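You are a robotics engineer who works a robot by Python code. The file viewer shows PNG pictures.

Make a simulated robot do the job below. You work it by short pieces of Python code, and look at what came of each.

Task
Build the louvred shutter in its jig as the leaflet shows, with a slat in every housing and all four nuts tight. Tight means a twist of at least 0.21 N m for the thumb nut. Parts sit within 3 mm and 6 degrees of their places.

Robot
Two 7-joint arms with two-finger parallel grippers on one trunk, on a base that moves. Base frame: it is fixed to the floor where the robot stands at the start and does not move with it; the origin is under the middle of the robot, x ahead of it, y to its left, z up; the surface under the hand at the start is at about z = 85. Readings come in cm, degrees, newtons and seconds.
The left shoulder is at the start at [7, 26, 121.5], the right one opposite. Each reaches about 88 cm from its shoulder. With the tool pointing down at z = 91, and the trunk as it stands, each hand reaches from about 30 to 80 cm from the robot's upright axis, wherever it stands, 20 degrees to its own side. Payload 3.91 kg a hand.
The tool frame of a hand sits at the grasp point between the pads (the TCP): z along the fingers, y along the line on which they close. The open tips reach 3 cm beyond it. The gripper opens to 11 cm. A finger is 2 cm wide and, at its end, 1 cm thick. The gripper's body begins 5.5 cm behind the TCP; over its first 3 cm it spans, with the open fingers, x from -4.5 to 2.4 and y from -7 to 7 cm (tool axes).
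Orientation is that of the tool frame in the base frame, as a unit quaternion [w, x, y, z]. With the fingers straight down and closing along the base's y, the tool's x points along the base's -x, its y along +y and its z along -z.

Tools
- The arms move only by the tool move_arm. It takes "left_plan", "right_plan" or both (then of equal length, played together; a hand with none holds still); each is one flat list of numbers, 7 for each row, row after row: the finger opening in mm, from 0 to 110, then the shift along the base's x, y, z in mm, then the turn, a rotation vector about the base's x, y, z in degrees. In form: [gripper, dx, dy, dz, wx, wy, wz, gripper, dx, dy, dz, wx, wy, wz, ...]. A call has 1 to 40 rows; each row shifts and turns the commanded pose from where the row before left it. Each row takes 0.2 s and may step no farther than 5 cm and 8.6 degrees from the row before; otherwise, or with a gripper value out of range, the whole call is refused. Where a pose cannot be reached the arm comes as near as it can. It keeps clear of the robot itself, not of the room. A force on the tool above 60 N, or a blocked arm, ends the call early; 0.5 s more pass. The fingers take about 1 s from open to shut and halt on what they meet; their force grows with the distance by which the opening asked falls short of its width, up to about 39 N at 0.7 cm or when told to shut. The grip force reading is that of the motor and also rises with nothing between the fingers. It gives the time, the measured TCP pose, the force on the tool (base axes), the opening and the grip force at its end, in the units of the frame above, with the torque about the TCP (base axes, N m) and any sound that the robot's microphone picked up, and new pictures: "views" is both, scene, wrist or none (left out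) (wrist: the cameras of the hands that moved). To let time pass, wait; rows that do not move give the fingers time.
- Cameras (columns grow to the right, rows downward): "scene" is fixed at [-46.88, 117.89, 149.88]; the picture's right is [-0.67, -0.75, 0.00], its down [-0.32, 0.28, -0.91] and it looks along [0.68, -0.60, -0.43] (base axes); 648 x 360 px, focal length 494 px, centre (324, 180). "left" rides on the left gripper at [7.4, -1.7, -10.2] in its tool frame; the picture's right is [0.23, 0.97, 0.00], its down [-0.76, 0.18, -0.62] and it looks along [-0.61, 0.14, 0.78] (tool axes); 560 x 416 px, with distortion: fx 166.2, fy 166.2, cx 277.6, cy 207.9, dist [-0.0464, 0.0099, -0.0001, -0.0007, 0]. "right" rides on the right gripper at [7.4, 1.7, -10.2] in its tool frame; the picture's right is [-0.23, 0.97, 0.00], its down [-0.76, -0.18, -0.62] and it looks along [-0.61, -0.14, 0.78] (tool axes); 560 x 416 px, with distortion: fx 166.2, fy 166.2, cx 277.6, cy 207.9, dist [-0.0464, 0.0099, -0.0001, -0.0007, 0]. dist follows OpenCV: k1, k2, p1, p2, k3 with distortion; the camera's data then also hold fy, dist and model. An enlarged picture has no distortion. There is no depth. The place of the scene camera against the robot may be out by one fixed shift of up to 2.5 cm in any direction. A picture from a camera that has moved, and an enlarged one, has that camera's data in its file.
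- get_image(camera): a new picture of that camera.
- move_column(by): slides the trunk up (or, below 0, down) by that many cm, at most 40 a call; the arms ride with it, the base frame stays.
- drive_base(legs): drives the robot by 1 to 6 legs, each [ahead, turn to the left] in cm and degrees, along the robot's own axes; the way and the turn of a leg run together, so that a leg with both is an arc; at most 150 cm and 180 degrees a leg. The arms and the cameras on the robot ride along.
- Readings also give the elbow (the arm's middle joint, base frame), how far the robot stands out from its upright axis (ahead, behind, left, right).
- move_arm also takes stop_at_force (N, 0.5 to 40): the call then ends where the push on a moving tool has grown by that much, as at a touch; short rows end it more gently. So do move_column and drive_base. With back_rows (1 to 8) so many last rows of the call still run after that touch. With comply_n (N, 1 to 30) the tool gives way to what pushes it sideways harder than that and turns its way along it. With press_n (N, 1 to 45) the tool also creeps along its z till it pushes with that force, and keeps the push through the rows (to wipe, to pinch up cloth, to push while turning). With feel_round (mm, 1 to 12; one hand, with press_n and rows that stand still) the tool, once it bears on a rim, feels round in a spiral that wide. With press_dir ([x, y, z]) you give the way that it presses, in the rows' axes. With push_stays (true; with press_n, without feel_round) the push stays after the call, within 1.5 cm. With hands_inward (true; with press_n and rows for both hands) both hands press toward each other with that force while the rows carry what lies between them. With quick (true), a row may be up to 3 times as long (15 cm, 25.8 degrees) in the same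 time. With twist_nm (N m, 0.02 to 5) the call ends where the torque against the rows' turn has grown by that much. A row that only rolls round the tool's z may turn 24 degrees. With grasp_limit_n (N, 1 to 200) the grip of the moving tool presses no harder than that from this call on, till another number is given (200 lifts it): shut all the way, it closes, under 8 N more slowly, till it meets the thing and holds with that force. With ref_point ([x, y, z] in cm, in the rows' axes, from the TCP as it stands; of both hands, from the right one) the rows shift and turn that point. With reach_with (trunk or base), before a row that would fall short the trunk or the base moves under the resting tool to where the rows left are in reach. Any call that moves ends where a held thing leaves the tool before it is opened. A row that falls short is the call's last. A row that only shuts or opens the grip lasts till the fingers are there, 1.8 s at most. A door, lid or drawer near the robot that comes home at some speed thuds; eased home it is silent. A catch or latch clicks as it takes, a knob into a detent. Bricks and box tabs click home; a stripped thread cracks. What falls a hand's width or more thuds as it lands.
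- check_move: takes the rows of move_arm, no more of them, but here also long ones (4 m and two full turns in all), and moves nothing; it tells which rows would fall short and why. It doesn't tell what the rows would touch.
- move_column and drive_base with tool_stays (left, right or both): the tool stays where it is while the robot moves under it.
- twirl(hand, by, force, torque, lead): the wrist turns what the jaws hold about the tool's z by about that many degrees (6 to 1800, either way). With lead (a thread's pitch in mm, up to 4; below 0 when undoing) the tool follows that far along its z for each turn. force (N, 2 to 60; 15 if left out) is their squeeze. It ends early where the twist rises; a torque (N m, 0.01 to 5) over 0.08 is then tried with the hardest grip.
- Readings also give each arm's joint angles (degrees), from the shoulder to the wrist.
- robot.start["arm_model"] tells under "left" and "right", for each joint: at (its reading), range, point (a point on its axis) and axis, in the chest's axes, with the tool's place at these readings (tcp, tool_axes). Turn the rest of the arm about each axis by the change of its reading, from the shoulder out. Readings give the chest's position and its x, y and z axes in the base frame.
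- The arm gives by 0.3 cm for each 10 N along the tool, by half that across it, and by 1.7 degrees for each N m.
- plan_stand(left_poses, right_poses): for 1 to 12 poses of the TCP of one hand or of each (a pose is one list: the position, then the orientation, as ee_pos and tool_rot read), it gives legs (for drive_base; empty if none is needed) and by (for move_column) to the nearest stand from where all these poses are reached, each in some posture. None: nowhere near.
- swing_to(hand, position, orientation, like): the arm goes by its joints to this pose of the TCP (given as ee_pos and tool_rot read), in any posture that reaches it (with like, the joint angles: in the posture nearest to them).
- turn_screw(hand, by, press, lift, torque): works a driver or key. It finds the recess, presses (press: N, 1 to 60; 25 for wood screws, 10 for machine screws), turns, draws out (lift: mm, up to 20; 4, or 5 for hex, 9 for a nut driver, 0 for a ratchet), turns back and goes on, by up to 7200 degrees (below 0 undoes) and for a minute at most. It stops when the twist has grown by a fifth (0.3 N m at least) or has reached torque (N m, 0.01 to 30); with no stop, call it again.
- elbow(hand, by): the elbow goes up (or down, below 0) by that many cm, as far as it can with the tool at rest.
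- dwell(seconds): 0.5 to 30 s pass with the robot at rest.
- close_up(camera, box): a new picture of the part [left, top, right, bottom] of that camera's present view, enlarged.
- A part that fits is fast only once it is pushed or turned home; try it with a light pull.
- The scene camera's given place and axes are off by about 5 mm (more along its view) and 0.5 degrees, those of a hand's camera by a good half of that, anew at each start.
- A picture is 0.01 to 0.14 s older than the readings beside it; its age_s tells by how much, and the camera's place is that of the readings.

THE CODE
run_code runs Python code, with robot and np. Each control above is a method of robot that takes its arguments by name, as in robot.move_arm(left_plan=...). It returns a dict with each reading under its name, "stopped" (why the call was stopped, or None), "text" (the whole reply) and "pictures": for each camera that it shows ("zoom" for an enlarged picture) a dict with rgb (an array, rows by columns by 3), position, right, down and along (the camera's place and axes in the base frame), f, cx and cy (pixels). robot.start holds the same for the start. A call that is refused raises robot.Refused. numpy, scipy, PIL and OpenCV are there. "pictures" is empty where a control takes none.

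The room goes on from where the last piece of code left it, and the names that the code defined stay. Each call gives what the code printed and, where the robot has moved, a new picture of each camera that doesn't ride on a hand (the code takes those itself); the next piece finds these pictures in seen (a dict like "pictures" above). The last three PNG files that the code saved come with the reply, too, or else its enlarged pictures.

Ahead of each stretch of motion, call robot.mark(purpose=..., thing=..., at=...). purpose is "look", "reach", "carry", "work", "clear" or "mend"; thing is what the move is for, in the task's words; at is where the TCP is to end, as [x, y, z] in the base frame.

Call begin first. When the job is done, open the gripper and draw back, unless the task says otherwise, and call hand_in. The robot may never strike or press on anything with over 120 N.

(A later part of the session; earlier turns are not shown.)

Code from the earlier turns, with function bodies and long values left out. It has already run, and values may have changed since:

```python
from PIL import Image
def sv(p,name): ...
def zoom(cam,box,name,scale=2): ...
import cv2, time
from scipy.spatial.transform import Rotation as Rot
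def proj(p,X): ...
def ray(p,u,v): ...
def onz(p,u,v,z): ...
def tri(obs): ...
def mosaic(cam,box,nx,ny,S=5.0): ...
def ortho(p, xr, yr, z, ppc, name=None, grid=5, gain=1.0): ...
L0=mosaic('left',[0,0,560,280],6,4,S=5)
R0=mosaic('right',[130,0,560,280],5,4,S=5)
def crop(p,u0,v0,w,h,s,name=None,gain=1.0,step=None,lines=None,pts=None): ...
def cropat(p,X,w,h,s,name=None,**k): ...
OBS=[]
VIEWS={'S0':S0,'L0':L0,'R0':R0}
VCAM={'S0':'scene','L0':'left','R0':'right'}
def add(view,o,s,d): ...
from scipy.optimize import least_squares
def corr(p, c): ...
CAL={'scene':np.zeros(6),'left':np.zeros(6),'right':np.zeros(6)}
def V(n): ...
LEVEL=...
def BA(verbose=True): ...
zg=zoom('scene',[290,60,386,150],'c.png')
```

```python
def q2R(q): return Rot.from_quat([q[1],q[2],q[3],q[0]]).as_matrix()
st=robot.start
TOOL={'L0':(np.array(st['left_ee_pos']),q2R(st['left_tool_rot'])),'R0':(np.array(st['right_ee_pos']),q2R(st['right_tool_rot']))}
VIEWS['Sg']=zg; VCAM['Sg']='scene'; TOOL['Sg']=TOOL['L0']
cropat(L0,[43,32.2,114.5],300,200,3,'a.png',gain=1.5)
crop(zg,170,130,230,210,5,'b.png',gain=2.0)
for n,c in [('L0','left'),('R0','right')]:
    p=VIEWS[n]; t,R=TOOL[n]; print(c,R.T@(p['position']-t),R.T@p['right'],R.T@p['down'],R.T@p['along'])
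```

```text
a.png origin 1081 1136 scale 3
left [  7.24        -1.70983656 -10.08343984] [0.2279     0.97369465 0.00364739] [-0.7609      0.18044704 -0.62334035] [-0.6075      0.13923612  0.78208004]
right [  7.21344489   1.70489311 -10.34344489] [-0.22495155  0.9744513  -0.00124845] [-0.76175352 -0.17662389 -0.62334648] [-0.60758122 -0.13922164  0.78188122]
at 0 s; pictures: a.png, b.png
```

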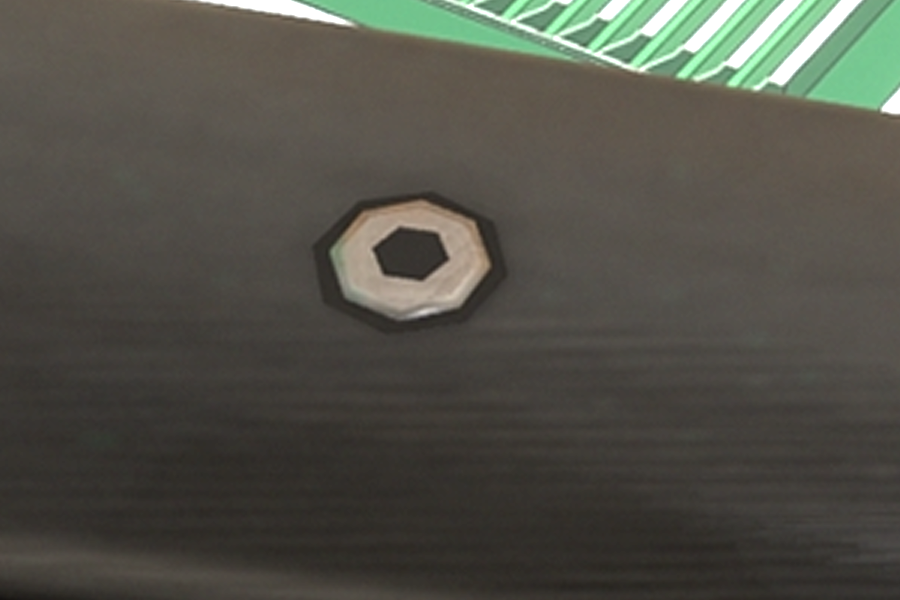

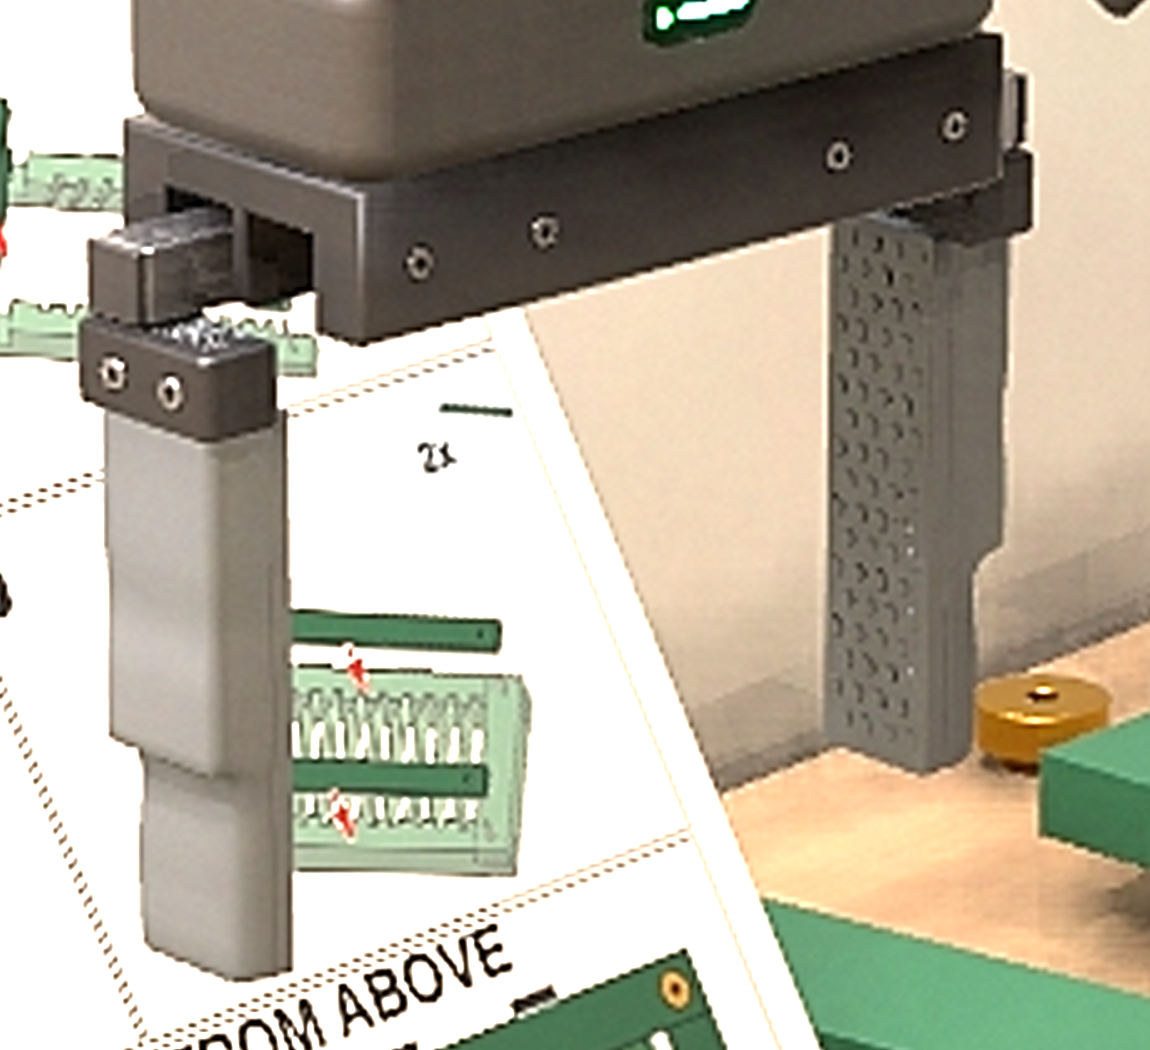

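```python
GOBS=[]
def addg(view,o,s,d):
    for k,(u,v) in d.items(): GOBS.append((view,k,o[0]+u/s,o[1]+v/s))
addg('L0',(620,760),1.8,dict(g1=(565,752),mn=(982,141),mf=(982,322)))
addg('L0',(1081,1136),3,dict(g2=(411,254)))
addg('L0',(1680,900),1.8,dict(g3=(240,739),g4=(622,796),pn=(160,120),pf=(86,268)))
addg('R0',(50,920),1.8,dict(g1=(327,895),g2=(747,836),mn=(854,121),mf=(932,272)))
addg('R0',(1100,780),1.8,dict(g3=(59,917),g4=(645,834),pn=(105,128),pf=(102,318)))
addg('Sg',(170,130),5,dict(g4=(420,263),g3=(545,231),g2=(838,156),g1=(954,126),mn=(920,774),mf=(826,744)))
def gpt(k,G):
    xs,zs,y1,y2,xt,zt,yt=G
    return np.array(dict(g1=(xs,-y1,zs),g2=(xs,-y2,zs),g3=(xs,y2,zs),g4=(xs,y1,zs),mn=(xt,-yt,zt),mf=(-xt,-yt,zt),pn=(xt,yt,zt),pf=(-xt,yt,zt))[k])
GG=np.array([2.3,-6.3,4.6,2.7,0.97,2.97,5.5])
DT={}
def V(n):
    q=corr(VIEWS[n],CAL[VCAM[n]])
    if n in DT and VCAM[n]!='scene': q=shiftview(q,TOOL[n][0],DT[n])
    return q
def shiftview(q,t,d):
    Rd=Rot.from_rotvec(np.radians(d[3:])).as_matrix(); q=dict(q)
    q['position']=t+d[:3]+Rd@(q['position']-t)
    for k in ['right','down','along']: q[k]=Rd@q[k]
    return q
EXTRA=[]
def BA(verbose=True,sp=0.06,sr=0.08):
    global GG
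    from collections import Counter
    cnt=Counter(o[1] for o in OBS); names=[k for k in cnt if cnt[k]>=2]
    obs=[o for o in OBS if o[1] in names]
    P0=np.array([tri([(V(v),u,w) for v,k,u,w in obs if k==n])[0] for n in names])
    idx={n:i for i,n in enumerate(names)}
    cams=['scene','left','right']; vs=sorted(set(o[0] for o in obs+GOBS)); hv=[v for v in vs if VCAM[v]!='scene']
    byv={v:(np.array([idx[o[1]] for o in obs if o[0]==v],int),np.array([o[2:] for o in obs if o[0]==v]).reshape(-1,2)) for v in vs}
    n0=25+6*len(hv)
    def f(x,det=False):
        P=x[n0:].reshape(-1,3); r=[]; G=x[18:25]; D={v:x[25+6*i:31+6*i] for i,v in enumerate(hv)}
        for v in vs:
            ci=cams.index(VCAM[v]); q0=corr(VIEWS[v],x[6*ci:6*ci+6]); q=shiftview(q0,TOOL[v][0],D[v]) if v in D else q0
            if len(byv[v][0]):
                uv,_=proj(q,P[byv[v][0]]); r.append(((uv-byv[v][1])/0.7).ravel())
            for vv,k,u,w in GOBS:
                if vv==v:
                    t,R=TOOL[v]; X=t+R@gpt(k,G)
                    if v=='Sg': X=X+D['L0'][:3]
                    e=proj(q0,X)[0]-[u,w]
                    if det: print(v,k,e.round(1))
                    r.append(e/(1.0 if k[0]=='g' or v=='Sg' else 2.0))
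        r.append(x[:6]/[1.5,1.5,1.5,.5,.5,.5]); r.append(x[6:12]/[.25,.25,.4,.3,.3,.3]); r.append(x[12:18]/[.25,.25,.4,.3,.3,.3])
        r.append((G[4:]-[0.97,2.97,5.5])/[0.05,0.05,0.03])
        for v in hv: r.append(D[v]/[sp,sp,sp,sr,sr,sr])
        for g in LEVEL:
            z=np.array([P[idx[n],2] for n in g if n in idx]); r.append((z-z.mean())/0.02)
        for fn in EXTRA: r.append(np.atleast_1d(fn({n:P[idx[n]] for n in names})))
        return np.concatenate(r)
    s=least_squares(f,np.concatenate([CAL[c] for c in cams]+[GG]+[DT.get(v,np.zeros(6)) for v in hv]+[P0.ravel()]),loss='soft_l1')
    for i,c in enumerate(cams): CAL[c]=s.x[6*i:6*i+6]
    GG=s.x[18:25]
    for i,v in enumerate(hv): DT[v]=s.x[25+6*i:31+6*i]
    P=s.x[n0:].reshape(-1,3)
    for c in cams: print(c,CAL[c].round(2))
    print('G',GG.round(2),'cost',s.cost); 
    for v in hv: print(v,DT[v].round(2))
    if verbose:
        f(s.x,True)
        for n in names:
            e=[np.round(np.linalg.norm(proj(V(v),P[idx[n]])[0]-[u,w]),1) for v,k,u,w in obs if k==n]
            print(n,P[idx[n]].round(2),e)
    return {n:P[idx[n]] for n in names}
PT=BA()
for n,c in [('L0','left'),('R0','right')]:
    p=corr(VIEWS[n],CAL[c]); t,R=TOOL[n]; print(c,R.T@(p['position']-t))
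```

```text
scene [-0.33 -0.44  1.23  0.2   0.04  0.23]
left [ 0.12  0.32 -0.68 -0.34 -0.12  0.34]
right [-0.24 -0.18  0.22  0.14 -0.16  0.05]
G [ 2.35 -6.4   4.57  2.51  0.97  2.97  5.55] cost 19.275458200305316
L0 [-0.02 -0.01 -0.03 -0.03 -0.01 -0.01]
R0 [ 0.02  0.01  0.03  0.06 -0.    0.01]
L0 g1 [ 0.2 -0.1]
L0 mn [0.1 0.7]
L0 mf [0.6 0.1]
L0 g2 [-0.2 -0.1]
L0 g3 [-0.1 -0.1]
L0 g4 [0.1 0.4]
L0 pn [0.7 0.1]
L0 pf [-0.3 -0.2]
R0 g1 [-0.   0.1]
R0 g2 [ 0.2 -0.2]
R0 mn [-1.2 -0.3]
R0 mf [-0.2  0.1]
R0 g3 [0.1 0.1]
R0 g4 [0.1 0. ]
R0 pn [-1.5  0.5]
R0 pf [-1.7 -0.9]
Sg g4 [ 0.5 -0.1]
Sg g3 [ 0.3 -0.1]
Sg g2 [0.  0.1]
Sg g1 [-0.   0.2]
Sg mn [0.5 0. ]
Sg mf [-0.7 -1. ]
TLn [40.91 58.28 89.28] [0.4, 0.3]
TLf [45.3  58.9  89.27] [1.0, 0.5]
t1 [41.42 54.43 89.27] [0.4, 0.3]
t2 [41.83 51.25 89.27] [0.6, 0.3]
t3 [42.27 48.1  89.27] [0.4, 0.2]
sAL [42.79 61.08 91.4 ] [0.2, 0.1]
sALb [42.8  61.15 87.57] [0.3, 0.3]
sh1L [39.75 56.62 86.03] [0.1, 0.1]
sh1R [40.45 51.74 86.02] [0.2, 0.1]
cAhL [54.56 49.57 87.23] [0.1, 0.1]
TRn [45.58 23.7  89.28] [0.4, 0.1, 0.5]
TRf [49.97 24.31 89.28] [0.6, 0.2, 0.2]
t10 [45.26 25.94 89.27] [0.4, 0.2, 0.2]
t9 [44.84 29.09 89.27] [0.6, 0.4, 0.3]
t8 [44.45 32.25 89.27] [0.3, 0.3]
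sAR [48.13 21.48 91.39] [0.2, 0.3, 0.6]
lapRn [46.26 18.75 87.54] [0.2, 0.2, 0.1]
sh2L [43.37 29.89 86.03] [0.3, 0.3, 0.4]
sh2R [44.05 25.03 86.02] [0.4, 0.2, 0.2]
sARb [48.13 21.5  87.68] [0.2, 0.2]
r2hn [ 54.41 -12.11  88.28] [0.2, 0.4, 0.1]
r1hn [58.3   0.54 88.29] [0.4, 0.3, 0.1]
r2nL [51.99 -9.81 88.28] [0.9, 0.3, 0.1]
r2nR [ 52.35 -14.64  88.29] [0.7, 0.4]
r1nL [55.65  2.55 88.28] [0.6, 0.4, 0.1]
r1nR [56.54 -2.18 88.29] [0.5, 1.1, 0.1]
eRnR [24.21 13.82 86.82] [0.2, 0.1]
eRnL [23.99 15.65 86.81] [0.3, 0.1]
eRfL [28.37 16.25 86.82] [0.3, 0.2]
eRfR [28.6  14.4  86.82] [0.2, 0.2]
jigRn [22.32 13.05 85.78] [0.2, 0.1]
sh4Rn [27.62 22.83 86.03] [0.2, 0.1]
nut1 [58.68 63.58 86.44] [0.1, 0.1]
nut2 [63.25 55.08 86.44] [0.1, 0.1]
cBhf [65.35 73.57 85.79] [0.5, 0.6]
cBfR [68.05 71.7  85.8 ] [0.1, 0.1]
cBhn [25.64 68.66 85.79] [0.3, 0.2]
cBnR [23.46 66.17 85.77] [0.7, 0.3]
left [  7.43369125  -1.63117402 -10.81188662]
right [  7.27018853   1.46961253 -10.05692486]
at 0 s; pictures: none, as the robot has not moved
```

```python
def setjig():
    global JO,JA,JB,JR,JANG
    d=(PT['sAL']-PT['sAR'])+(PT['TLn']-PT['TRn'])+(PT['TLf']-PT['TRf']); d[2]=0; JB=d/np.linalg.norm(d); JA=np.array([JB[1],-JB[0],0])
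    JO=(PT['sAL']+PT['sAR'])/2; JO[2]=0; JR=np.stack([JA,JB,[0,0,1]],1); JANG=np.degrees(np.arctan2(JA[1],JA[0])); print('jig',JO.round(2),round(JANG,3))
setjig()
def toJ(X): return (np.asarray(X,float)-JO)@JR
def frJ(X): return JO+np.asarray(X,float)@JR.T
for k in PT: print(k,toJ(PT[k]).round(2))
def ob(view,k): return [(o[2],o[3]) for o in OBS if o[0]==view and o[1]==k][0]
S=V('S0')
print('---')
for k,z in [('nRfL',86.82),('nRnL',86.82),('nRnR',86.82),('nRfR',86.82),('eLnL',86.82),('eLnR',86.82),('eLfL',86.82),('nLfL',86.82),('nLnL',86.82),('jigLn',85.79),('sh3Ln',86.03),('sh3Lf',86.03),('sh3Rn',86.03),('sh3Rf',86.03),('sh4Ln',86.03),('sh4Lf',86.03),('lapLn',87.55),('t4',89.27),('t5',89.27),('t6',89.27),('t7',89.27),('r2hf',88.29),('r2fL',88.29),('nut3',86.44),('nut4',86.44),('sBf',90.42),('sBn',90.42),('sBfb',86.6),('sBnb',86.6)]:
    X=onz(S,*ob('S0',k),z); print(k,X.round(2),toJ(X).round(2))
def onplane(p,u,v,X0,n):
    d=ray(p,u,v); return p['position']+d*((X0-p['position'])@n)/(d@n)
a0=toJ(PT['t1'])[0]
for k,(u,v) in dict(bot=(348,712),lapstep=(346,626),g1up=(417,637),g1lo=(440,655),g2up=(556,562),g2lo=(579,580),g3up=(688,488),g3lo=(711,506),g1mouthlo=(578,408),g1lo_ext=(430,668),g1up_ext=(385,693)).items():
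    print(k,toJ(onplane(S,640+u/3,623+v/3,PT['t1'],JA)).round(2))
print('groove back',toJ(onz(S,640+466/3,623+422/3,89.27)).round(2))
```

```text
jig [45.46 41.28  0.  ] 7.687
TLn [-2.23 17.46 89.28]
TLf [ 2.2  17.49 89.27]
t1 [-2.25 13.57 89.27]
t2 [-2.26 10.37 89.27]
t3 [-2.25  7.19 89.27]
sAL [ 0.   19.98 91.4 ]
sALb [ 0.02 20.05 87.57]
sh1L [-3.61 15.97 86.03]
sh1R [-3.56 11.04 86.02]
cAhL [10.13  7.   87.23]
TRn [ -2.23 -17.44  89.28]
TRf [  2.2  -17.42  89.28]
t10 [ -2.25 -15.18  89.27]
t9 [ -2.25 -12.    89.27]
t8 [-2.21 -8.81 89.27]
sAR [ -0.   -19.98  91.39]
lapRn [ -2.22 -22.43  87.54]
sh2L [ -3.6  -11.01  86.03]
sh2R [ -3.58 -15.92  86.02]
sARb [ -0.   -19.96  87.68]
r2hn [  1.73 -54.11  88.28]
r1hn [  7.27 -42.09  88.29]
r2nL [ -0.36 -51.51  88.28]
r2nR [ -0.66 -56.34  88.29]
r1nL [  4.92 -39.74  88.28]
r1nR [  5.17 -44.55  88.29]
eRnR [-24.73 -24.37  86.82]
eRnL [-24.71 -22.53  86.81]
eRfL [-20.29 -22.52  86.82]
eRfR [-20.31 -24.38  86.82]
jigRn [-26.71 -24.88  85.78]
sh4Rn [-20.15 -15.9   86.03]
nut1 [16.08 20.33 86.44]
nut2 [19.47 11.3  86.44]
cBhf [24.03 29.34 85.79]
cBfR [26.46 27.12 85.8 ]
cBhn [-15.98  29.78  85.79]
cBnR [-18.48  27.61  85.77]
---
nRfL [22.33 27.11 86.82] [-24.82 -10.95  86.82]
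nRnL [20.73 26.81 86.82] [-26.45 -11.03  86.82]
nRnR [21.32 21.97 86.82] [-26.5  -15.91  86.82]
nRfR [23.   22.14 86.82] [-24.82 -15.97  86.82]
eLnL [17.76 62.18 86.82] [-24.65  24.42  86.82]
eLnR [18.03 60.35 86.82] [-24.63  22.57  86.82]
eLfL [22.14 62.8  86.82] [-20.23  24.45  86.82]
nLfL [18.7  53.82 86.82] [-24.84  16.01  86.82]
nLnL [17.11 53.54 86.82] [-26.45  15.94  86.82]
jigLn [15.76 62.4  85.79] [-26.61  24.9   85.79]
sh3Ln [23.44 54.36 86.03] [-20.07  15.91  86.03]
sh3Lf [24.65 54.57 86.03] [-18.84  15.95  86.03]
sh3Rn [24.06 49.51 86.03] [-20.11  11.02  86.03]
sh3Rf [25.32 49.64 86.03] [-18.84  10.98  86.03]
sh4Ln [27.01 27.67 86.03] [-20.1  -11.02  86.03]
sh4Lf [28.22 27.84 86.03] [-18.88 -11.01  86.03]
lapLn [40.3  63.22 87.55] [-2.18 22.43 87.55]
t4 [42.74 44.93 89.27] [-2.21  3.98 89.27]
t5 [43.18 41.77 89.27] [-2.19  0.79 89.27]
t6 [43.59 38.62 89.27] [-2.21 -2.39 89.27]
t7 [44.03 35.44 89.27] [-2.2  -5.59 89.27]
r2hf [ 76.84 -10.44  88.29] [ 24.18 -55.45  88.29]
r2fL [78.88 -7.86 88.29] [ 26.54 -53.17  88.29]
nut3 [71.86 60.97 86.44] [28.8  15.99 86.44]
nut4 [ 85.08 -14.06  86.44] [ 31.86 -60.14  86.44]
sBf [ 84.02 -20.92  90.42] [ 29.89 -66.8   90.42]
sBn [ 44.4  -26.25  90.42] [-10.08 -66.78  90.42]
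sBfb [ 84.04 -21.07  86.6 ] [ 29.89 -66.95  86.6 ]
sBnb [ 44.44 -26.55  86.6 ] [-10.09 -67.08  86.6 ]
bot [-2.25 17.57 86.03]
lapstep [-2.25 17.5  87.63]
g1up [-2.25 15.96 86.71]
g1lo [-2.25 15.47 86.14]
g2up [-2.25 12.74 86.69]
g2lo [-2.25 12.22 86.11]
g3up [-2.25  9.56 86.72]
g3lo [-2.25  9.02 86.13]
g1mouthlo [-2.25 12.07 89.35]
g1lo_ext [-2.25 15.71 86.01]
g1up_ext [-2.25 16.74 86.  ]
groove back [-1.06 13.51 89.27]
at 0 s; pictures: none, as the robot has not moved
```

```python
def rect(p,O,eu,ev,ur,vr,ppc,name=None,grid=1,gain=1.0,alpha=0.22):
    # picture columns: u from ur[0] to ur[1]; rows: v from vr[0] to vr[1] (either may run backwards)
    W=int(abs(ur[1]-ur[0])*ppc);H=int(abs(vr[1]-vr[0])*ppc); su=np.sign(ur[1]-ur[0]); sv_=np.sign(vr[1]-vr[0])
    vv,uu=np.mgrid[:H,:W]; U=ur[0]+su*uu/ppc; Vv=vr[0]+sv_*vv/ppc
    X=np.asarray(O,float)+U[...,None]*np.asarray(eu,float)+Vv[...,None]*np.asarray(ev,float)
    uv,zz=proj(p,X); uv[zz<=0]=-1
    im=cv2.remap(np.asarray(p['rgb']).astype(np.uint8),uv[...,0].astype(np.float32),uv[...,1].astype(np.float32),cv2.INTER_CUBIC)
    im=np.clip(im.astype(float)*gain,0,255).astype(np.uint8)
    if grid:
        ov=im.copy()
        for x in np.arange(np.ceil(min(vr)/grid)*grid,max(vr),grid):
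            v=int(round(abs(x-vr[0])*ppc)); cv2.line(ov,(0,v),(W,v),(255,255,0),1)
            for I in (im,ov): cv2.putText(I,'%g'%round(x,3),(2,v-2),0,0.45,(255,255,255),1)
        for y in np.arange(np.ceil(min(ur)/grid)*grid,max(ur),grid):
            u=int(round(abs(y-ur[0])*ppc)); cv2.line(ov,(u,0),(u,H),(255,255,0),1)
            for I in (im,ov): cv2.putText(I,'%g'%round(y,3),(u+2,12),0,0.45,(255,255,255),1)
        im=cv2.addWeighted(im,1-alpha,ov,alpha,0)
    if name: Image.fromarray(im).save(name)
    return im
EZ=np.array([0,0,1.])
def topJ(p,ar,br,z,ppc,name=None,**k): return rect(p,frJ([0,0,z]),JB,JA,(br[1],br[0]),(ar[1],ar[0]),ppc,name,**k)
A=rect(V('S0'),frJ([-2.23,0,0]),JB,EZ,(18,6),(90,85.5),100,gain=2.2)
B=rect(V('R0'),frJ([-2.23,0,0]),JB,EZ,(-6,-18),(90,85.5),100,gain=3)
Image.fromarray(np.vstack([A,B])).save('a.png')
# slat tops
for i,(u,v) in enumerate([(1088,83),(931,133),(782,181),(636,227),(494,272),(357,316),(227,358),(98,399)]): OBS.append(('R0','sl%df'%(i+1),648+u/2.5,915+v/2.5))
for i,(u,v) in enumerate([(876,141),(726,126),(570,110),(409,95),(252,78),(90,63)]): OBS.append(('L0','sl%df'%(i+1),0+u/1.4,420+v/1.4))
for i in range(1,7):
    X,res=tri([(V(v),u,w) for v,k,u,w in OBS if k=='sl%df'%i]); print(i,toJ(X).round(2),np.round(res,3))
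```

```text
1 [ -3.27 -35.02  86.39] [0.599 0.599]
2 [ -3.26 -38.36  86.38] [0.596 0.596]
3 [ -3.3  -41.65  86.5 ] [0.574 0.574]
4 [ -3.33 -44.96  86.61] [0.523 0.523]
5 [ -3.35 -48.26  86.62] [0.527 0.527]
6 [ -3.35 -51.56  86.69] [0.5 0.5]
at 0 s; pictures: a.png
```

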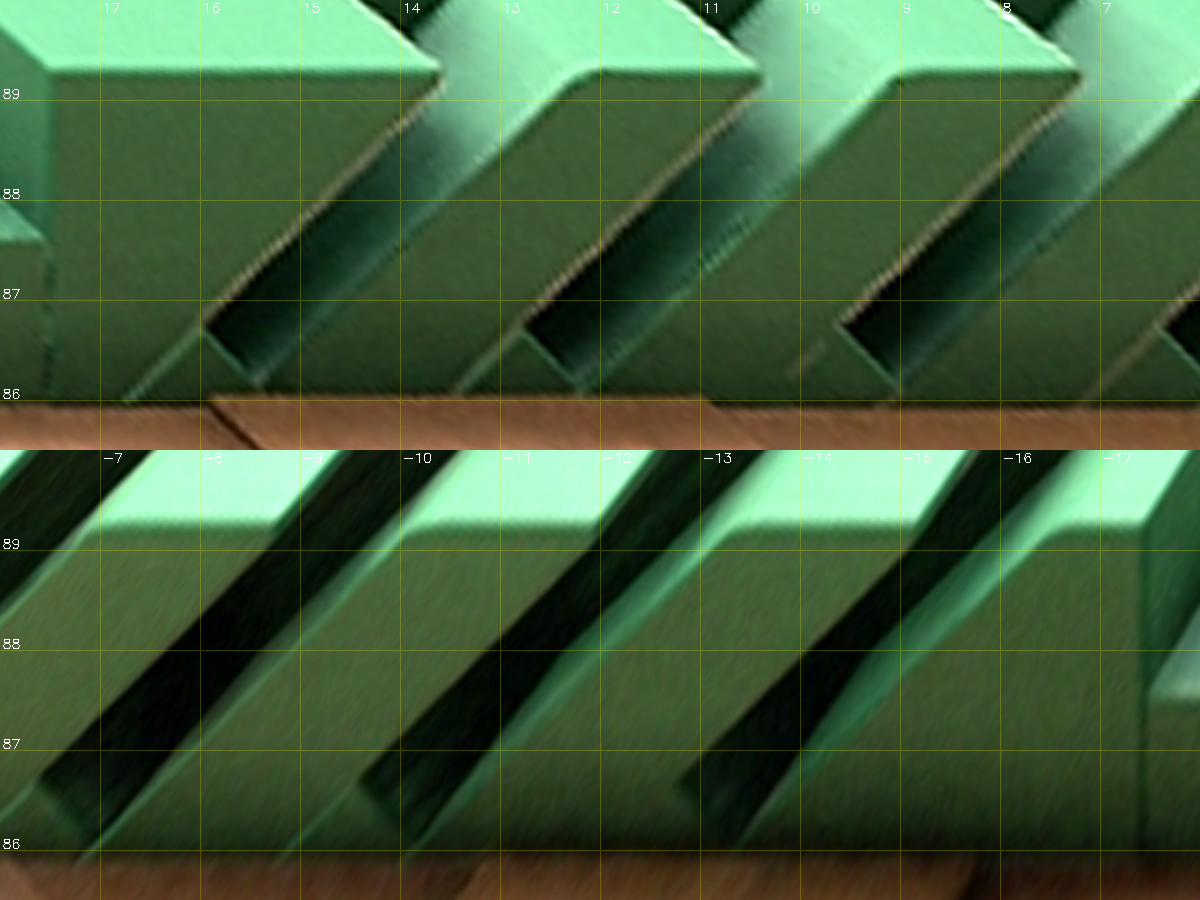

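```python
OBS[:]=[o if not(o[0]=='R0' and o[1].startswith('sl') and o[1].endswith('f')) else (o[0],'sl%df'%(int(o[1][2:-1])+1),o[2],o[3]) for o in OBS]
for i in range(2,7):
    X,res=tri([(V(v),u,w) for v,k,u,w in OBS if k=='sl%df'%i]); print(i,toJ(X).round(2),np.round(res,3))
topJ(V('R0'),(-26,0),(-62,-28),89.2,36,'a.png',grid=2,gain=1.3)
rect(V('S0'),frJ([0,-31.0,0]),JA,EZ,(0,-26),(91,84.5),46,'b.png',gain=1.3);
```

```text
2 [ -4.15 -35.56  88.86] [0.01 0.01]
3 [ -4.14 -38.7   88.85] [0.008 0.008]
4 [ -4.14 -41.8   88.92] [0.034 0.034]
5 [ -4.14 -44.92  88.87] [0.02 0.02]
6 [ -4.12 -48.07  88.85] [0.034 0.034]
at 0 s; pictures: a.png, b.png
```

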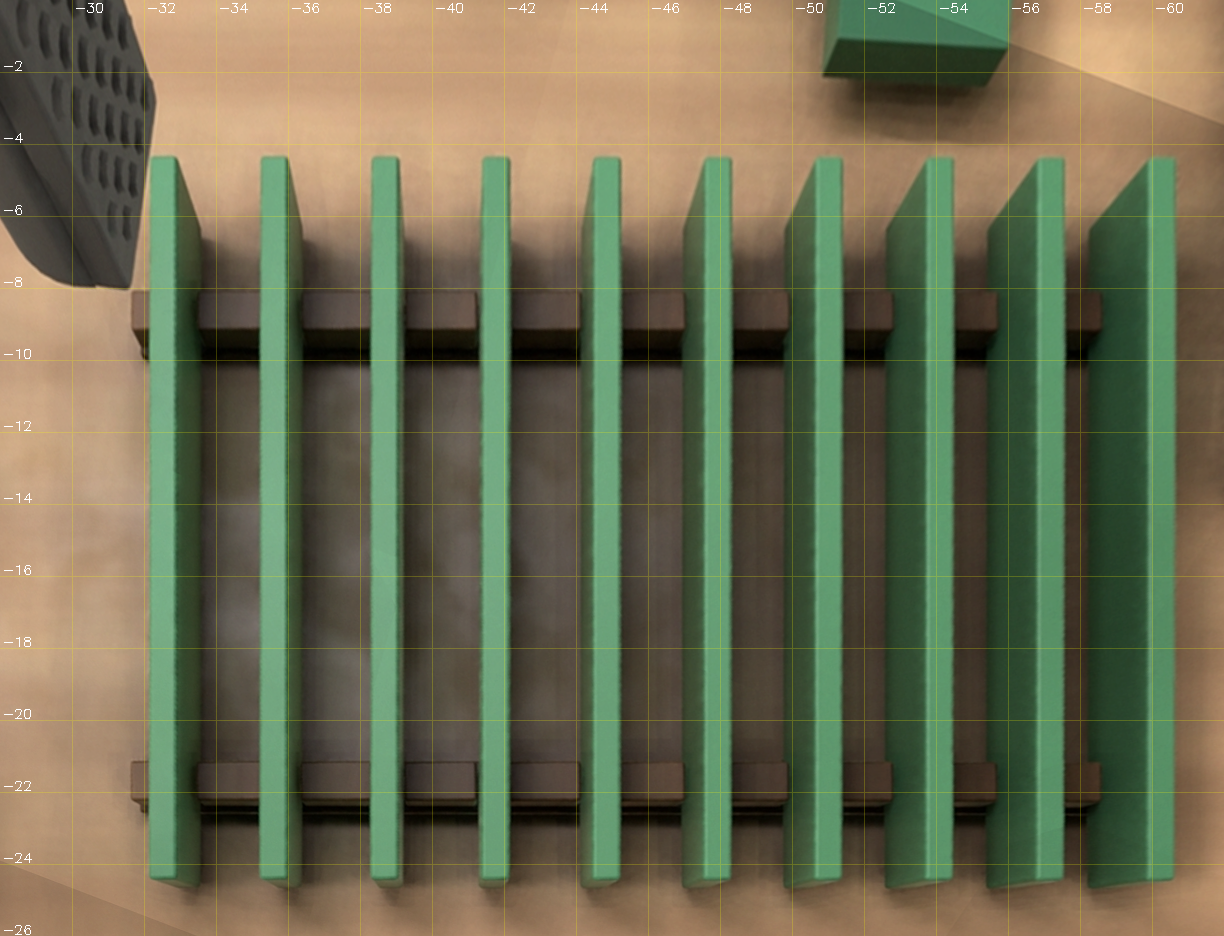

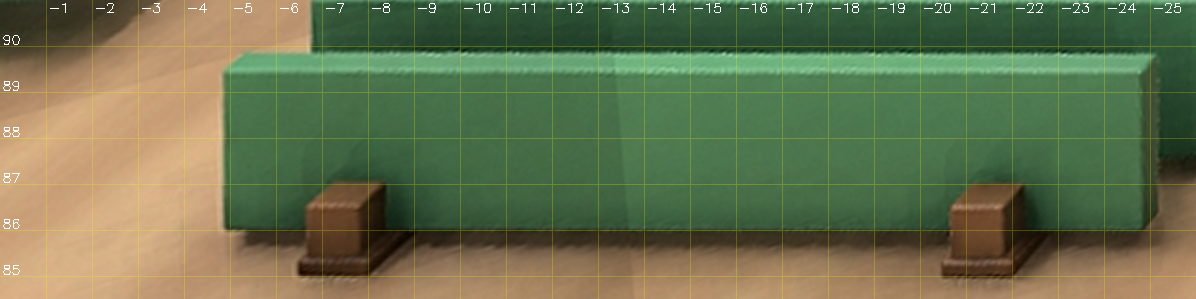

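```python
A=topJ(V('R0'),(-25,-23),(-62,-31),88.87,40,grid=0,gain=1.3)
im=topJ(V('R0'),(-26,-2),(-62,-30),88.87,100,grid=0)
g=im[...,1].astype(float)-im[...,0]
prof=im[1000:1400,:,1].astype(float).mean(0)
d=np.gradient(cv2.GaussianBlur(prof[None],(0,0),2)[0])
from scipy.signal import find_peaks
up=find_peaks(d,height=2.5)[0]; dn=find_peaks(-d,height=2.5)[0]
print('rise',(-30-up/100).round(2)); print('fall',(-30-dn/100).round(2))
for b in [-32.45,-35.57,-38.7,-41.8,-44.93,-48.05,-51.2,-54.3,-57.4,-60.5]:
    c=int((-30-b)*100); pr=im[:,c-10:c+10,1].astype(float).mean(1); gg=g[:,c-10:c+10].mean(1)
    d=np.gradient(cv2.GaussianBlur(gg[None],(0,0),2)[0]); d2=np.gradient(cv2.GaussianBlur(pr[None],(0,0),2)[0])
    print(b,-2-d[:500].argmax()/100,-2-(2000+d2[2000:].argmin())/100)
rect(V('S0'),frJ([0,-32.08,0]),JA,EZ,(-2,-26),(90,84.5),50,'b.png',gain=1.3);
topJ(V('R0'),(-26,-20),(-44,-31),88.87,95,'a.png',grid=1,gain=1.3);
```

```text
rise [-35.17 -38.28 -41.41 -44.51 -47.62 -50.73 -53.83 -56.94 -60.05]
fall [-32.77 -35.88 -38.98 -39.18 -42.11 -42.16 -45.26 -48.37 -51.48 -54.59 -57.71 -60.81]
-32.45 -4.12 -24.32
-35.57 -4.12 -24.35
-38.7 -4.13 -24.35
-41.8 -4.13 -24.36
-44.93 -4.140000000000001 -24.35
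-48.05 -4.15 -24.36
-51.2 -4.15 -24.35
-54.3 -4.15 -24.36
-57.4 -4.16 -24.36
-60.5 -4.16 -24.37
at 0 s; pictures: b.png, a.png
```

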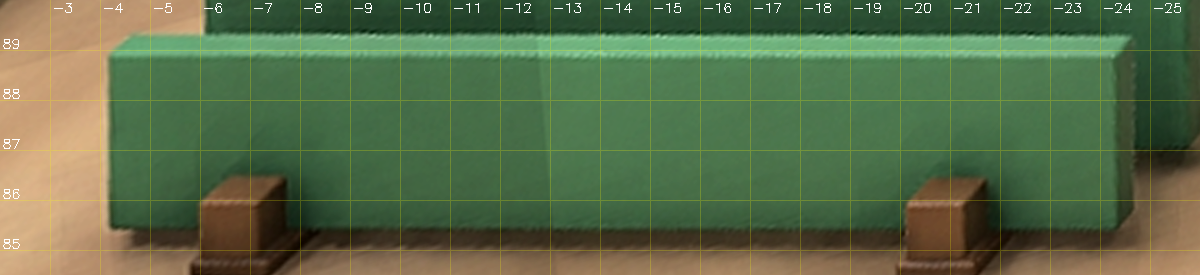

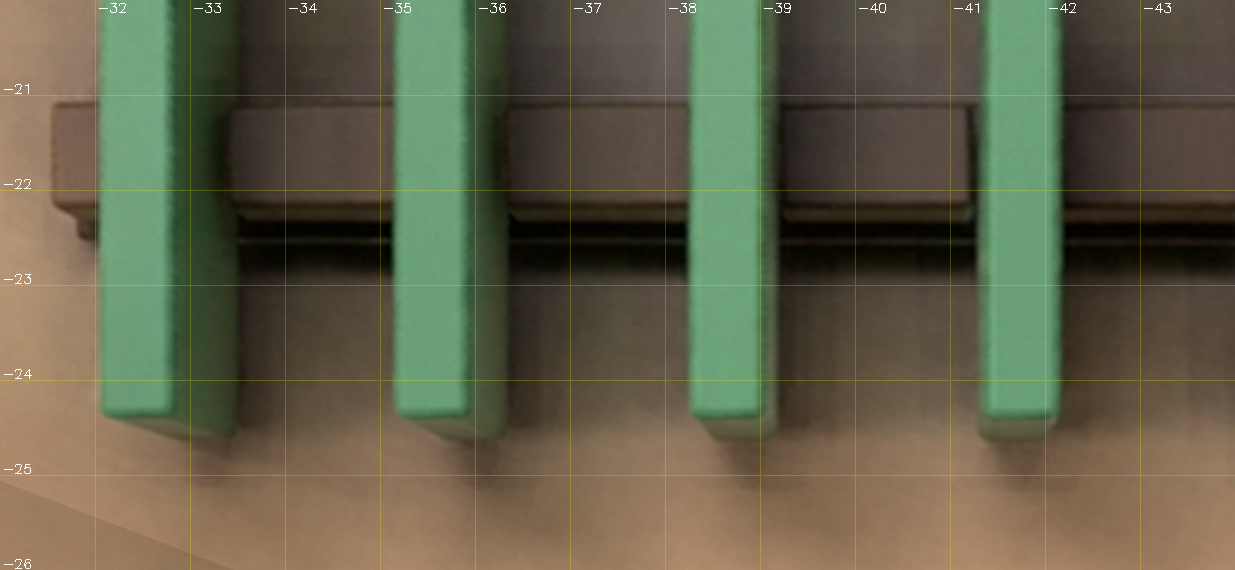

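```python
zr=zoom('scene',[330,0,648,360],'a.png')
zb_=zoom('right',[100,0,400,150],'b.png')
zt=zoom('scene',[280,170,648,360],'c.png')
for p in (zr,zt): print({k:v for k,v in p.items() if k in('f','cx','cy')})
```

```text
a.png 1.00 times; it has an f, cx and cy of its own (360, 648, 3)
b.png 1.77 times; it has an f, cx and cy of its own (414, 560, 3)
c.png 1.76 times; it has an f, cx and cy of its own (360, 648, 3)
{'f': 494.5, 'cx': 324.0, 'cy': 180.0}
{'f': 870.8, 'cx': 77.5, 'cy': 43.0}
at 0 s; pictures: a.png, b.png, c.png
```

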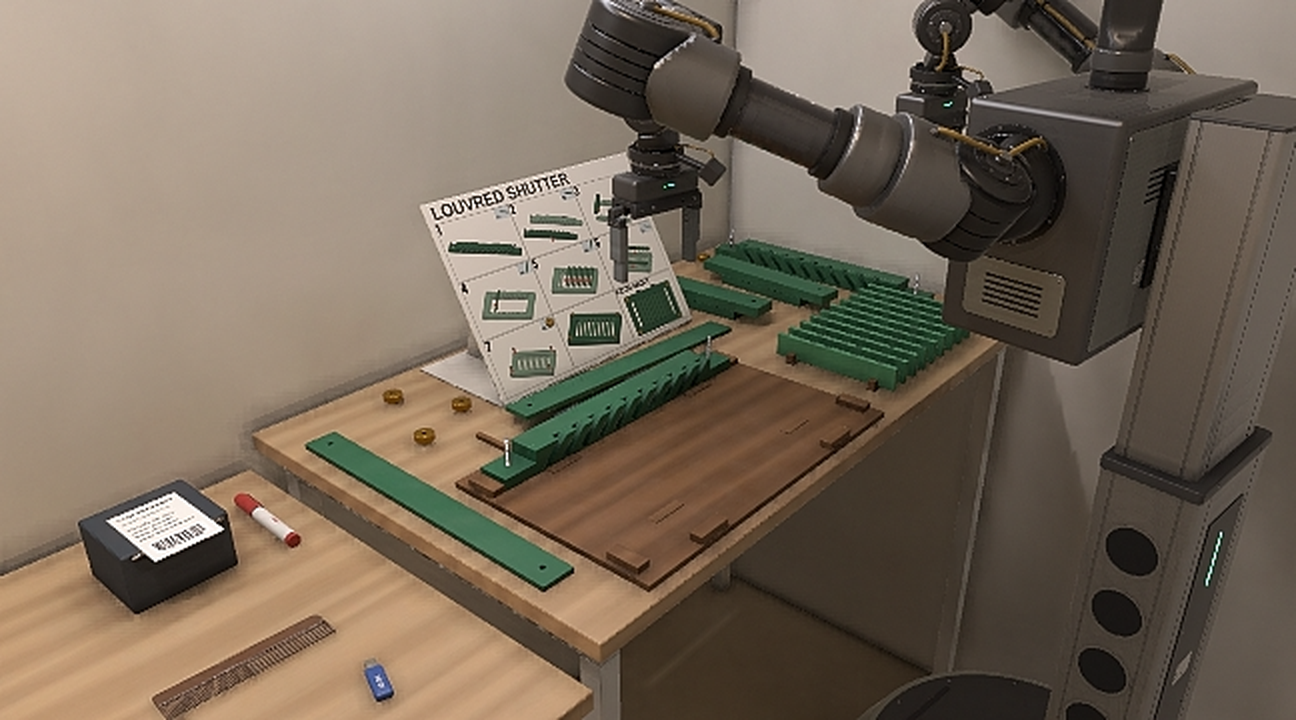

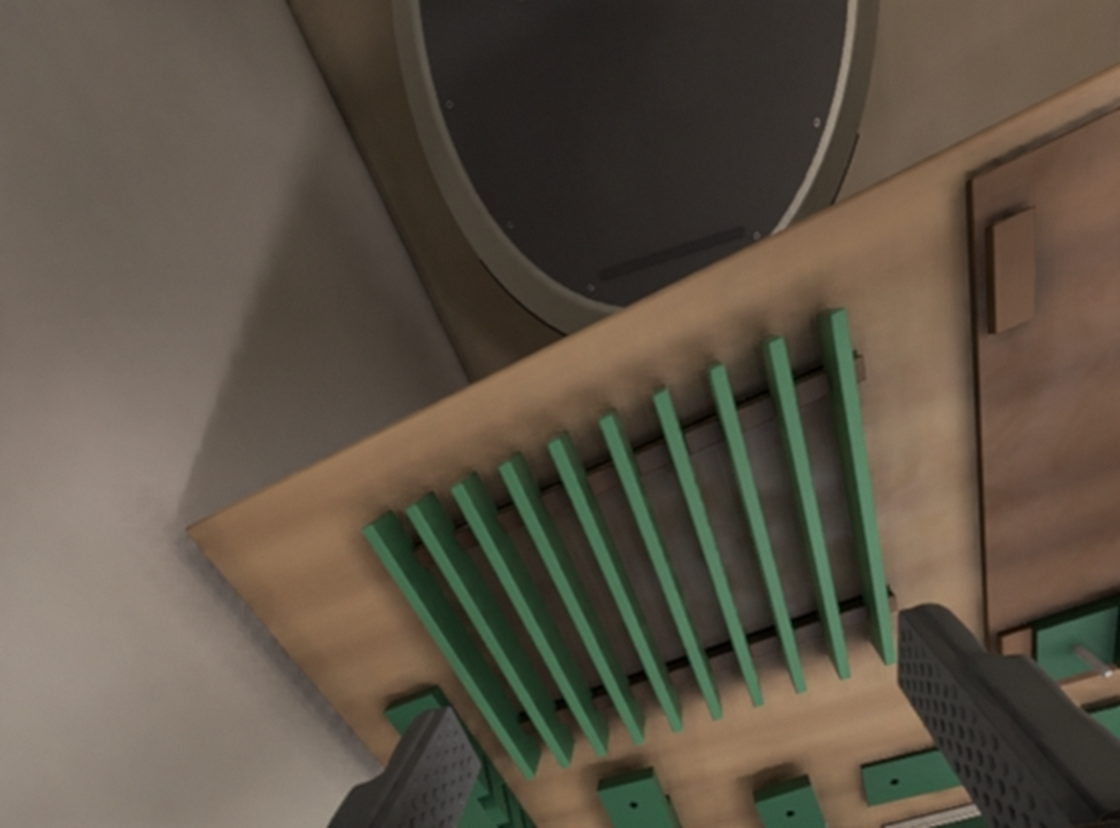

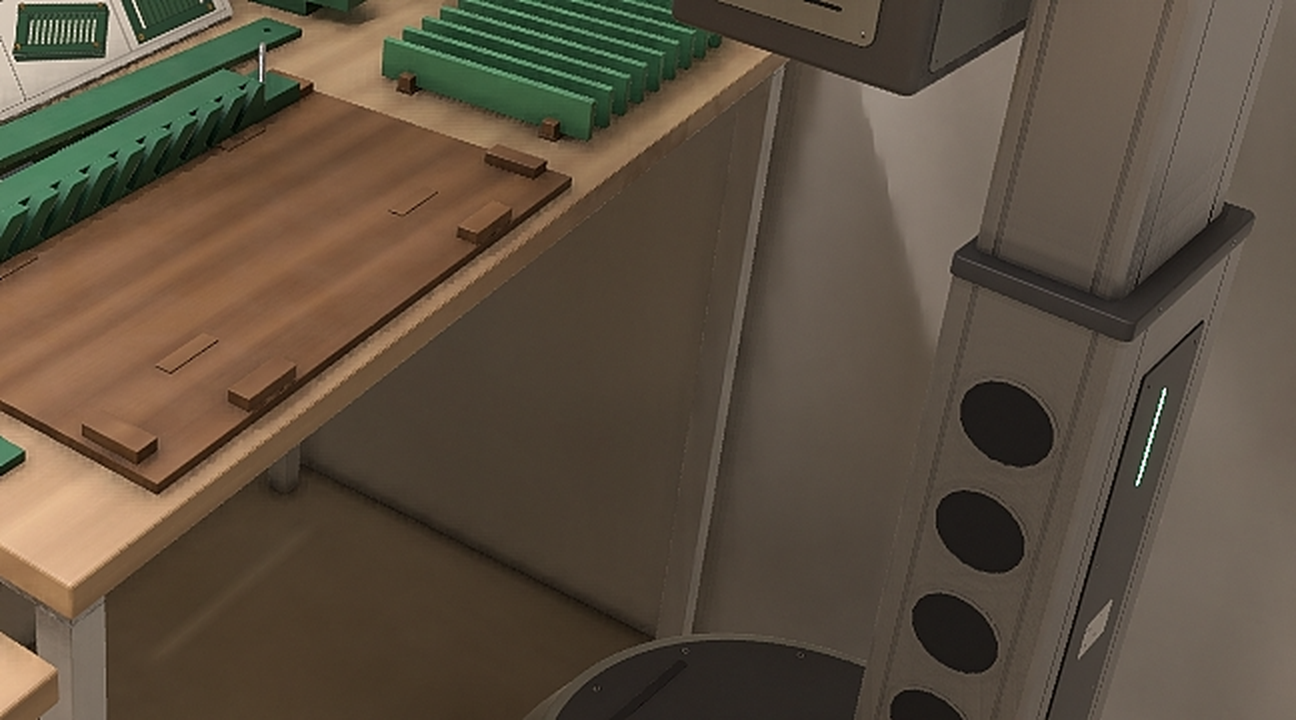

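```python
Sr=corr(zr,CAL['scene']); St=corr(zt,CAL['scene'])
print('ring',onplane(Sr,1020/2,185/2,np.array([7,0,0]),np.array([1.,0,0])).round(1))
for ys in (14,16,18):
    print(ys,[onplane(Sr,u/2,v/2,np.array([0,ys,0]),np.array([0,1.,0])).round(1) for u,v in [(945,330),(1075,365),(1120,125),(975,98)]])
print('column front-left', [onplane(Sr,u/2,v/2,np.array([0,7,0]),np.array([0,1.,0])).round(1) for u,v in [(1102,462),(1195,500),(1055,700)]])
print('wall-floor',[toJ(onz(St,u/2,v/2,0)).round(1) for u,v in [(305,465),(650,637),(285,492)]])
print('table corners',[toJ(onz(Sr,u/2,v/2,85)).round(1) for u,v in [(253,434),(600,645),(1003,342)]])
Rb=corr(zb_,CAL['right'])
print('table right',[toJ(onz(Rb,u/2,v/2,85)).round(1) for u,v in [(188,530),(400,785)]],'floor',[toJ(onz(Rb,u/2,v/2,0)).round(1) for u,v in [(290,0),(468,380)]])
print('wall corner',[toJ(onplane(Sr,u/2,v/2,frJ([0,-77,0]),JB)).round(1) for u,v in [(733,200),(737,20)]])
# leaflet
BL=onz(Sr,503/2,403/2,85.3);BR=onz(Sr,692/2,318/2,85.3); print('leaflet bottom',toJ(BL).round(1),toJ(BR).round(1))
e=(BR-BL)/np.linalg.norm(BR-BL)
TL=onplane(Sr,421/2,203/2,BL,e); print('leaflet top left',toJ(TL).round(1),TL.round(1),'bottom',BL.round(1),BR.round(1))
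print('base edge',[onz(Rb,u/2,v/2,25).round(1) for u,v in [(395,10),(440,200),(560,335),(850,160),(878,20)]])
print(robot.start['text'])
```

```text
ring [  7.   14.9 120.9]
14 [array([ 14.3,  14. , 100.9]), array([ -2.4,  14. , 101.9]), array([ -2.2,  14. , 128.8]), array([ 14.4,  14. , 129.3])]
16 [array([ 13.1,  16. , 101.8]), array([ -3.3,  16. , 102.8]), array([ -3. ,  16. , 129.2]), array([ 13.3,  16. , 129.7])]
18 [array([ 12. ,  18. , 102.8]), array([ -4.1,  18. , 103.7]), array([ -3.9,  18. , 129.6]), array([ 12.1,  18. , 130.1])]
column front-left [array([-5. ,  7. , 87.5]), array([-15.9,   7. ,  87.3]), array([-5.7,  7. , 50. ])]
wall-floor [array([ 32.2, -75.4,   0. ]), array([-19.5, -75.1,   0. ]), array([ 30.8, -68.9,   0. ])]
table corners [array([35.5, 33.8, 85. ]), array([-28.2,  34.1,  85. ]), array([-29. , -60.1,  85. ])]
table right [array([-28.1, -73.6,  85. ]), array([ -5.2, -73.8,  85. ])] floor [array([-75.8, -74.9,   0. ]), array([-31.5, -75.7,   0. ])]
wall corner [array([ 37.2, -77. ,  92.8]), array([ 37.7, -77. , 128.5])]
leaflet bottom [16.2  6.5 85.3] [ 15.1 -35.3  85.3]
leaflet top left [ 31.    6.1 111.5] [ 75.4  51.5 111.5] bottom [60.6 49.9 85.3] [65.1  8.3 85.3]
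base edge [array([ -7.8, -24.5,  25. ]), array([  6.7, -26.4,  25. ]), array([ 22.5, -16.5,  25. ]), array([14.7, 22.5, 25. ]), array([ 4.8, 25.8, 25. ])]
clock: 0.0
left_ee_pos: [45.37, 34.62, 108.55]
left_tool_rot: [0.0, 0.0, 1.0, 0.001]
left_contact_force: [0.0, 0.3, -0.4]
left_wrist_torque: [0.02, -0.02, 0.0]
left_gripper_width: 10.99
left_finger_force: 0.1
left_joint angles: [125.0, 49.3, -112.9, 118.0, -83.6, 21.7, 155.4]
left_elbow: [29.88, 52.84, 136.03]
right_ee_pos: [31.25, -4.03, 115.66]
right_tool_rot: [0.0, 0.001, 1.0, -0.001]
right_contact_force: [1.2, 0.4, 0.3]
right_wrist_torque: [0.03, 0.02, 0.0]
right_gripper_width: 11.0
right_finger_force: 0.1
right_joint angles: [120.2, 6.4, -74.2, 129.1, -83.6, 34.8, -141.0]
right_elbow: [39.24, -27.03, 141.47]
trunk travel left (down, up): [-72.5, 21.5]
robot x, y, heading: [0.02, -0.26, 0.1]
stands out: [50.5, 28.4, 60.4, 35.1]
chest position: [0.02, 0.09, 121.45]
chest axes: [[1.0, 0.0, -0.0002], [0.0, 1.0, -0.0002], [0.0002, 0.0002, 1.0]]
at 0 s; pictures: none, as the robot has not moved
```

```python
AM=robot.start['arm_model']
def Rz(d): return Rot.from_euler('z',d,degrees=True).as_matrix()
def Rv(v): return Rot.from_rotvec(np.radians(v)).as_matrix()
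def R2q(R):
    q=Rot.from_matrix(R).as_quat(); return [float(q[3]),float(q[0]),float(q[1]),float(q[2])]
RD=np.diag([-1.,1,-1])
def rodr(ax,ang):
    x,y,z=ax; K=np.array([[0,-z,y],[z,0,-x],[-y,x,0]]); return np.eye(3)+np.sin(ang)*K+(1-np.cos(ang))*K@K
AMn={h:dict(at=np.array(AM[h]['at']),pt=np.array(AM[h]['point']),ax=np.array(AM[h]['axis'])/np.linalg.norm(AM[h]['axis'],axis=1)[:,None],rg=np.array(AM[h]['range']),tcp=np.array(AM[h]['tcp']),R=np.array(AM[h]['tool_axes']).T) for h in AM}
def fk(h,q):
    m=AMn[h]; R=np.eye(3); t=np.zeros(3); pts=[]; axs=[]
    for i in range(7):
        p=R@m['pt'][i]+t; a=R@m['ax'][i]; pts.append(p); axs.append(a)
        Ri=rodr(a,np.radians(q[i]-m['at'][i])); R=Ri@R; t=Ri@(t-p)+p
    return R@m['tcp']+t,R@m['R'],np.array(pts),np.array(axs)
def ik(h,p,R,q0,it=80,margin=0.0):
    m=AMn[h]; q=np.array(q0,float); lo,hi=m['rg'][:,0]+margin,m['rg'][:,1]-margin
    for _ in range(it):
        pc,Rc,pts,axs=fk(h,q); e=np.r_[p-pc,20*Rot.from_matrix(R@Rc.T).as_rotvec()]
        if np.linalg.norm(e)<0.02: break
        J=np.vstack([np.cross(axs,pc-pts).T,20*axs.T]); free=np.ones(7,bool)
        for _2 in range(3):
            Jf=J*free; dq=Jf.T@np.linalg.solve(Jf@Jf.T+2.0*np.eye(6),e)
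            blk=((q<=lo+1e-6)&(dq<0))|((q>=hi-1e-6)&(dq>0))
            if not blk.any(): break
            free&=~blk
        dq=np.degrees(dq); s=np.abs(dq).max()
        if s>15: dq*=15/s
        q=np.clip(q+dq,lo,hi)
    return q,np.linalg.norm(e)
def Rj(psi=0,tilt=0):  # fingers down, closing along b, turned by psi about z; tilt about the a axis (tool z leans to +b)
    return JR@Rv([tilt,0,0])@Rz(psi)@RD
print(JR.T@Rj(0,45)[:,2])
def P(a,b,z,psi=0,tilt=0): return [float(x) for x in frJ([a,b,z])]+R2q(Rj(psi,tilt))
tests={
 'stile R':([], [P(9.9,-67,89.5),P(-22.5,0,90.5,-90)]),
 'stile R flip':([], [P(9.9,-67,89.5,180),P(-22.5,0,90.5,90)]),
 'stile L':([P(9.9,-67,89.5),P(-22.5,0,90.5,-90)],[]),
 'rails R':([], [P(13,-54.8,89.5),P(18.5,-42.7,89.5),P(-11.25,-20,90.5),P(-11.25,20,90.5)]),
 'rails L':([P(13,-54.8,89.5),P(18.5,-42.7,89.5),P(-11.25,-20,90.5),P(-11.25,20,90.5)],[]),
 'rails LR':([P(18.5,-42.7,89.5),P(-11.25,20,90.5)],[P(13,-54.8,89.5),P(-11.25,-20,90.5)]),
 'slats R':([], [P(-14.2,-32.4,90),P(-14.2,-60.4,90),P(-11.25,12.4,89.8,0,45),P(-11.25,-16.4,89.8,0,45)]),
 'slats L':([P(-14.2,-32.4,90),P(-14.2,-60.4,90),P(-11.25,12.4,89.8,0,45),P(-11.25,-16.4,89.8,0,45)],[]),
 'nut4 R':([],[P(31.9,-60.1,88.3)]),
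 'covers L':([P(10,-13,88.3,90),P(4,29.5,88.3),P(0,0,92.3,90),P(-22.5,0,92.3,90)],[]),
 'nuts L':([P(16,20.3,88.3),P(19.5,11.3,88.3),P(28.8,16,88.3),P(0,20,93),P(-22.5,20,93),P(0,-20,93),P(-22.5,-20,93)],[]),
}
for k,(l,r_) in tests.items():
    kw={}
    if l: kw['left_poses']=l
    if r_: kw['right_poses']=r_
    try:
        r=robot.plan_stand(**kw); print(k,':',r['text'])
    except Exception as e: print(k,'ERR',e)
```

```text
[ 0.          0.70710678 -0.70710678]
stile R : legs: [[0.0, -90.0], [-7.5, 0.0], [0.0, 120.0]]
by: -10.0
stile R flip : legs: [[0.0, -90.0], [-7.5, 0.0], [0.0, 120.0]]
by: -10.0
stile L : legs: [[0.0, -45.0], [10.61, 0.0], [0.0, 15.0]]
by: 10.0
rails R : legs: [[0.0, -90.0], [-30.0, 0.0], [0.0, 120.0]]
by: 10.0
rails L : legs: [[0.0, -90.0], [7.5, 0.0], [0.0, 60.0]]
by: 10.0
rails LR : legs: [[0.0, 45.0], [21.21, 0.0], [0.0, -60.0]]
by: 20.0
slats R : legs: [[0.0, -90.0], [-22.5, 0.0], [0.0, 90.0]]
by: 0.0
slats L : legs: [[0.0, -30.0]]
by: 20.0
nut4 R : legs: [[0.0, 18.4], [23.72, 0.0], [0.0, -3.4]]
by: 0.0
covers L : legs: [[0.0, 63.4], [16.77, 0.0], [0.0, -63.4]]
by: 20.0
nuts L : legs: [[0.0, 56.3], [27.04, 0.0], [0.0, -71.3]]
by: 20.0
at 0 s; pictures: scene
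```

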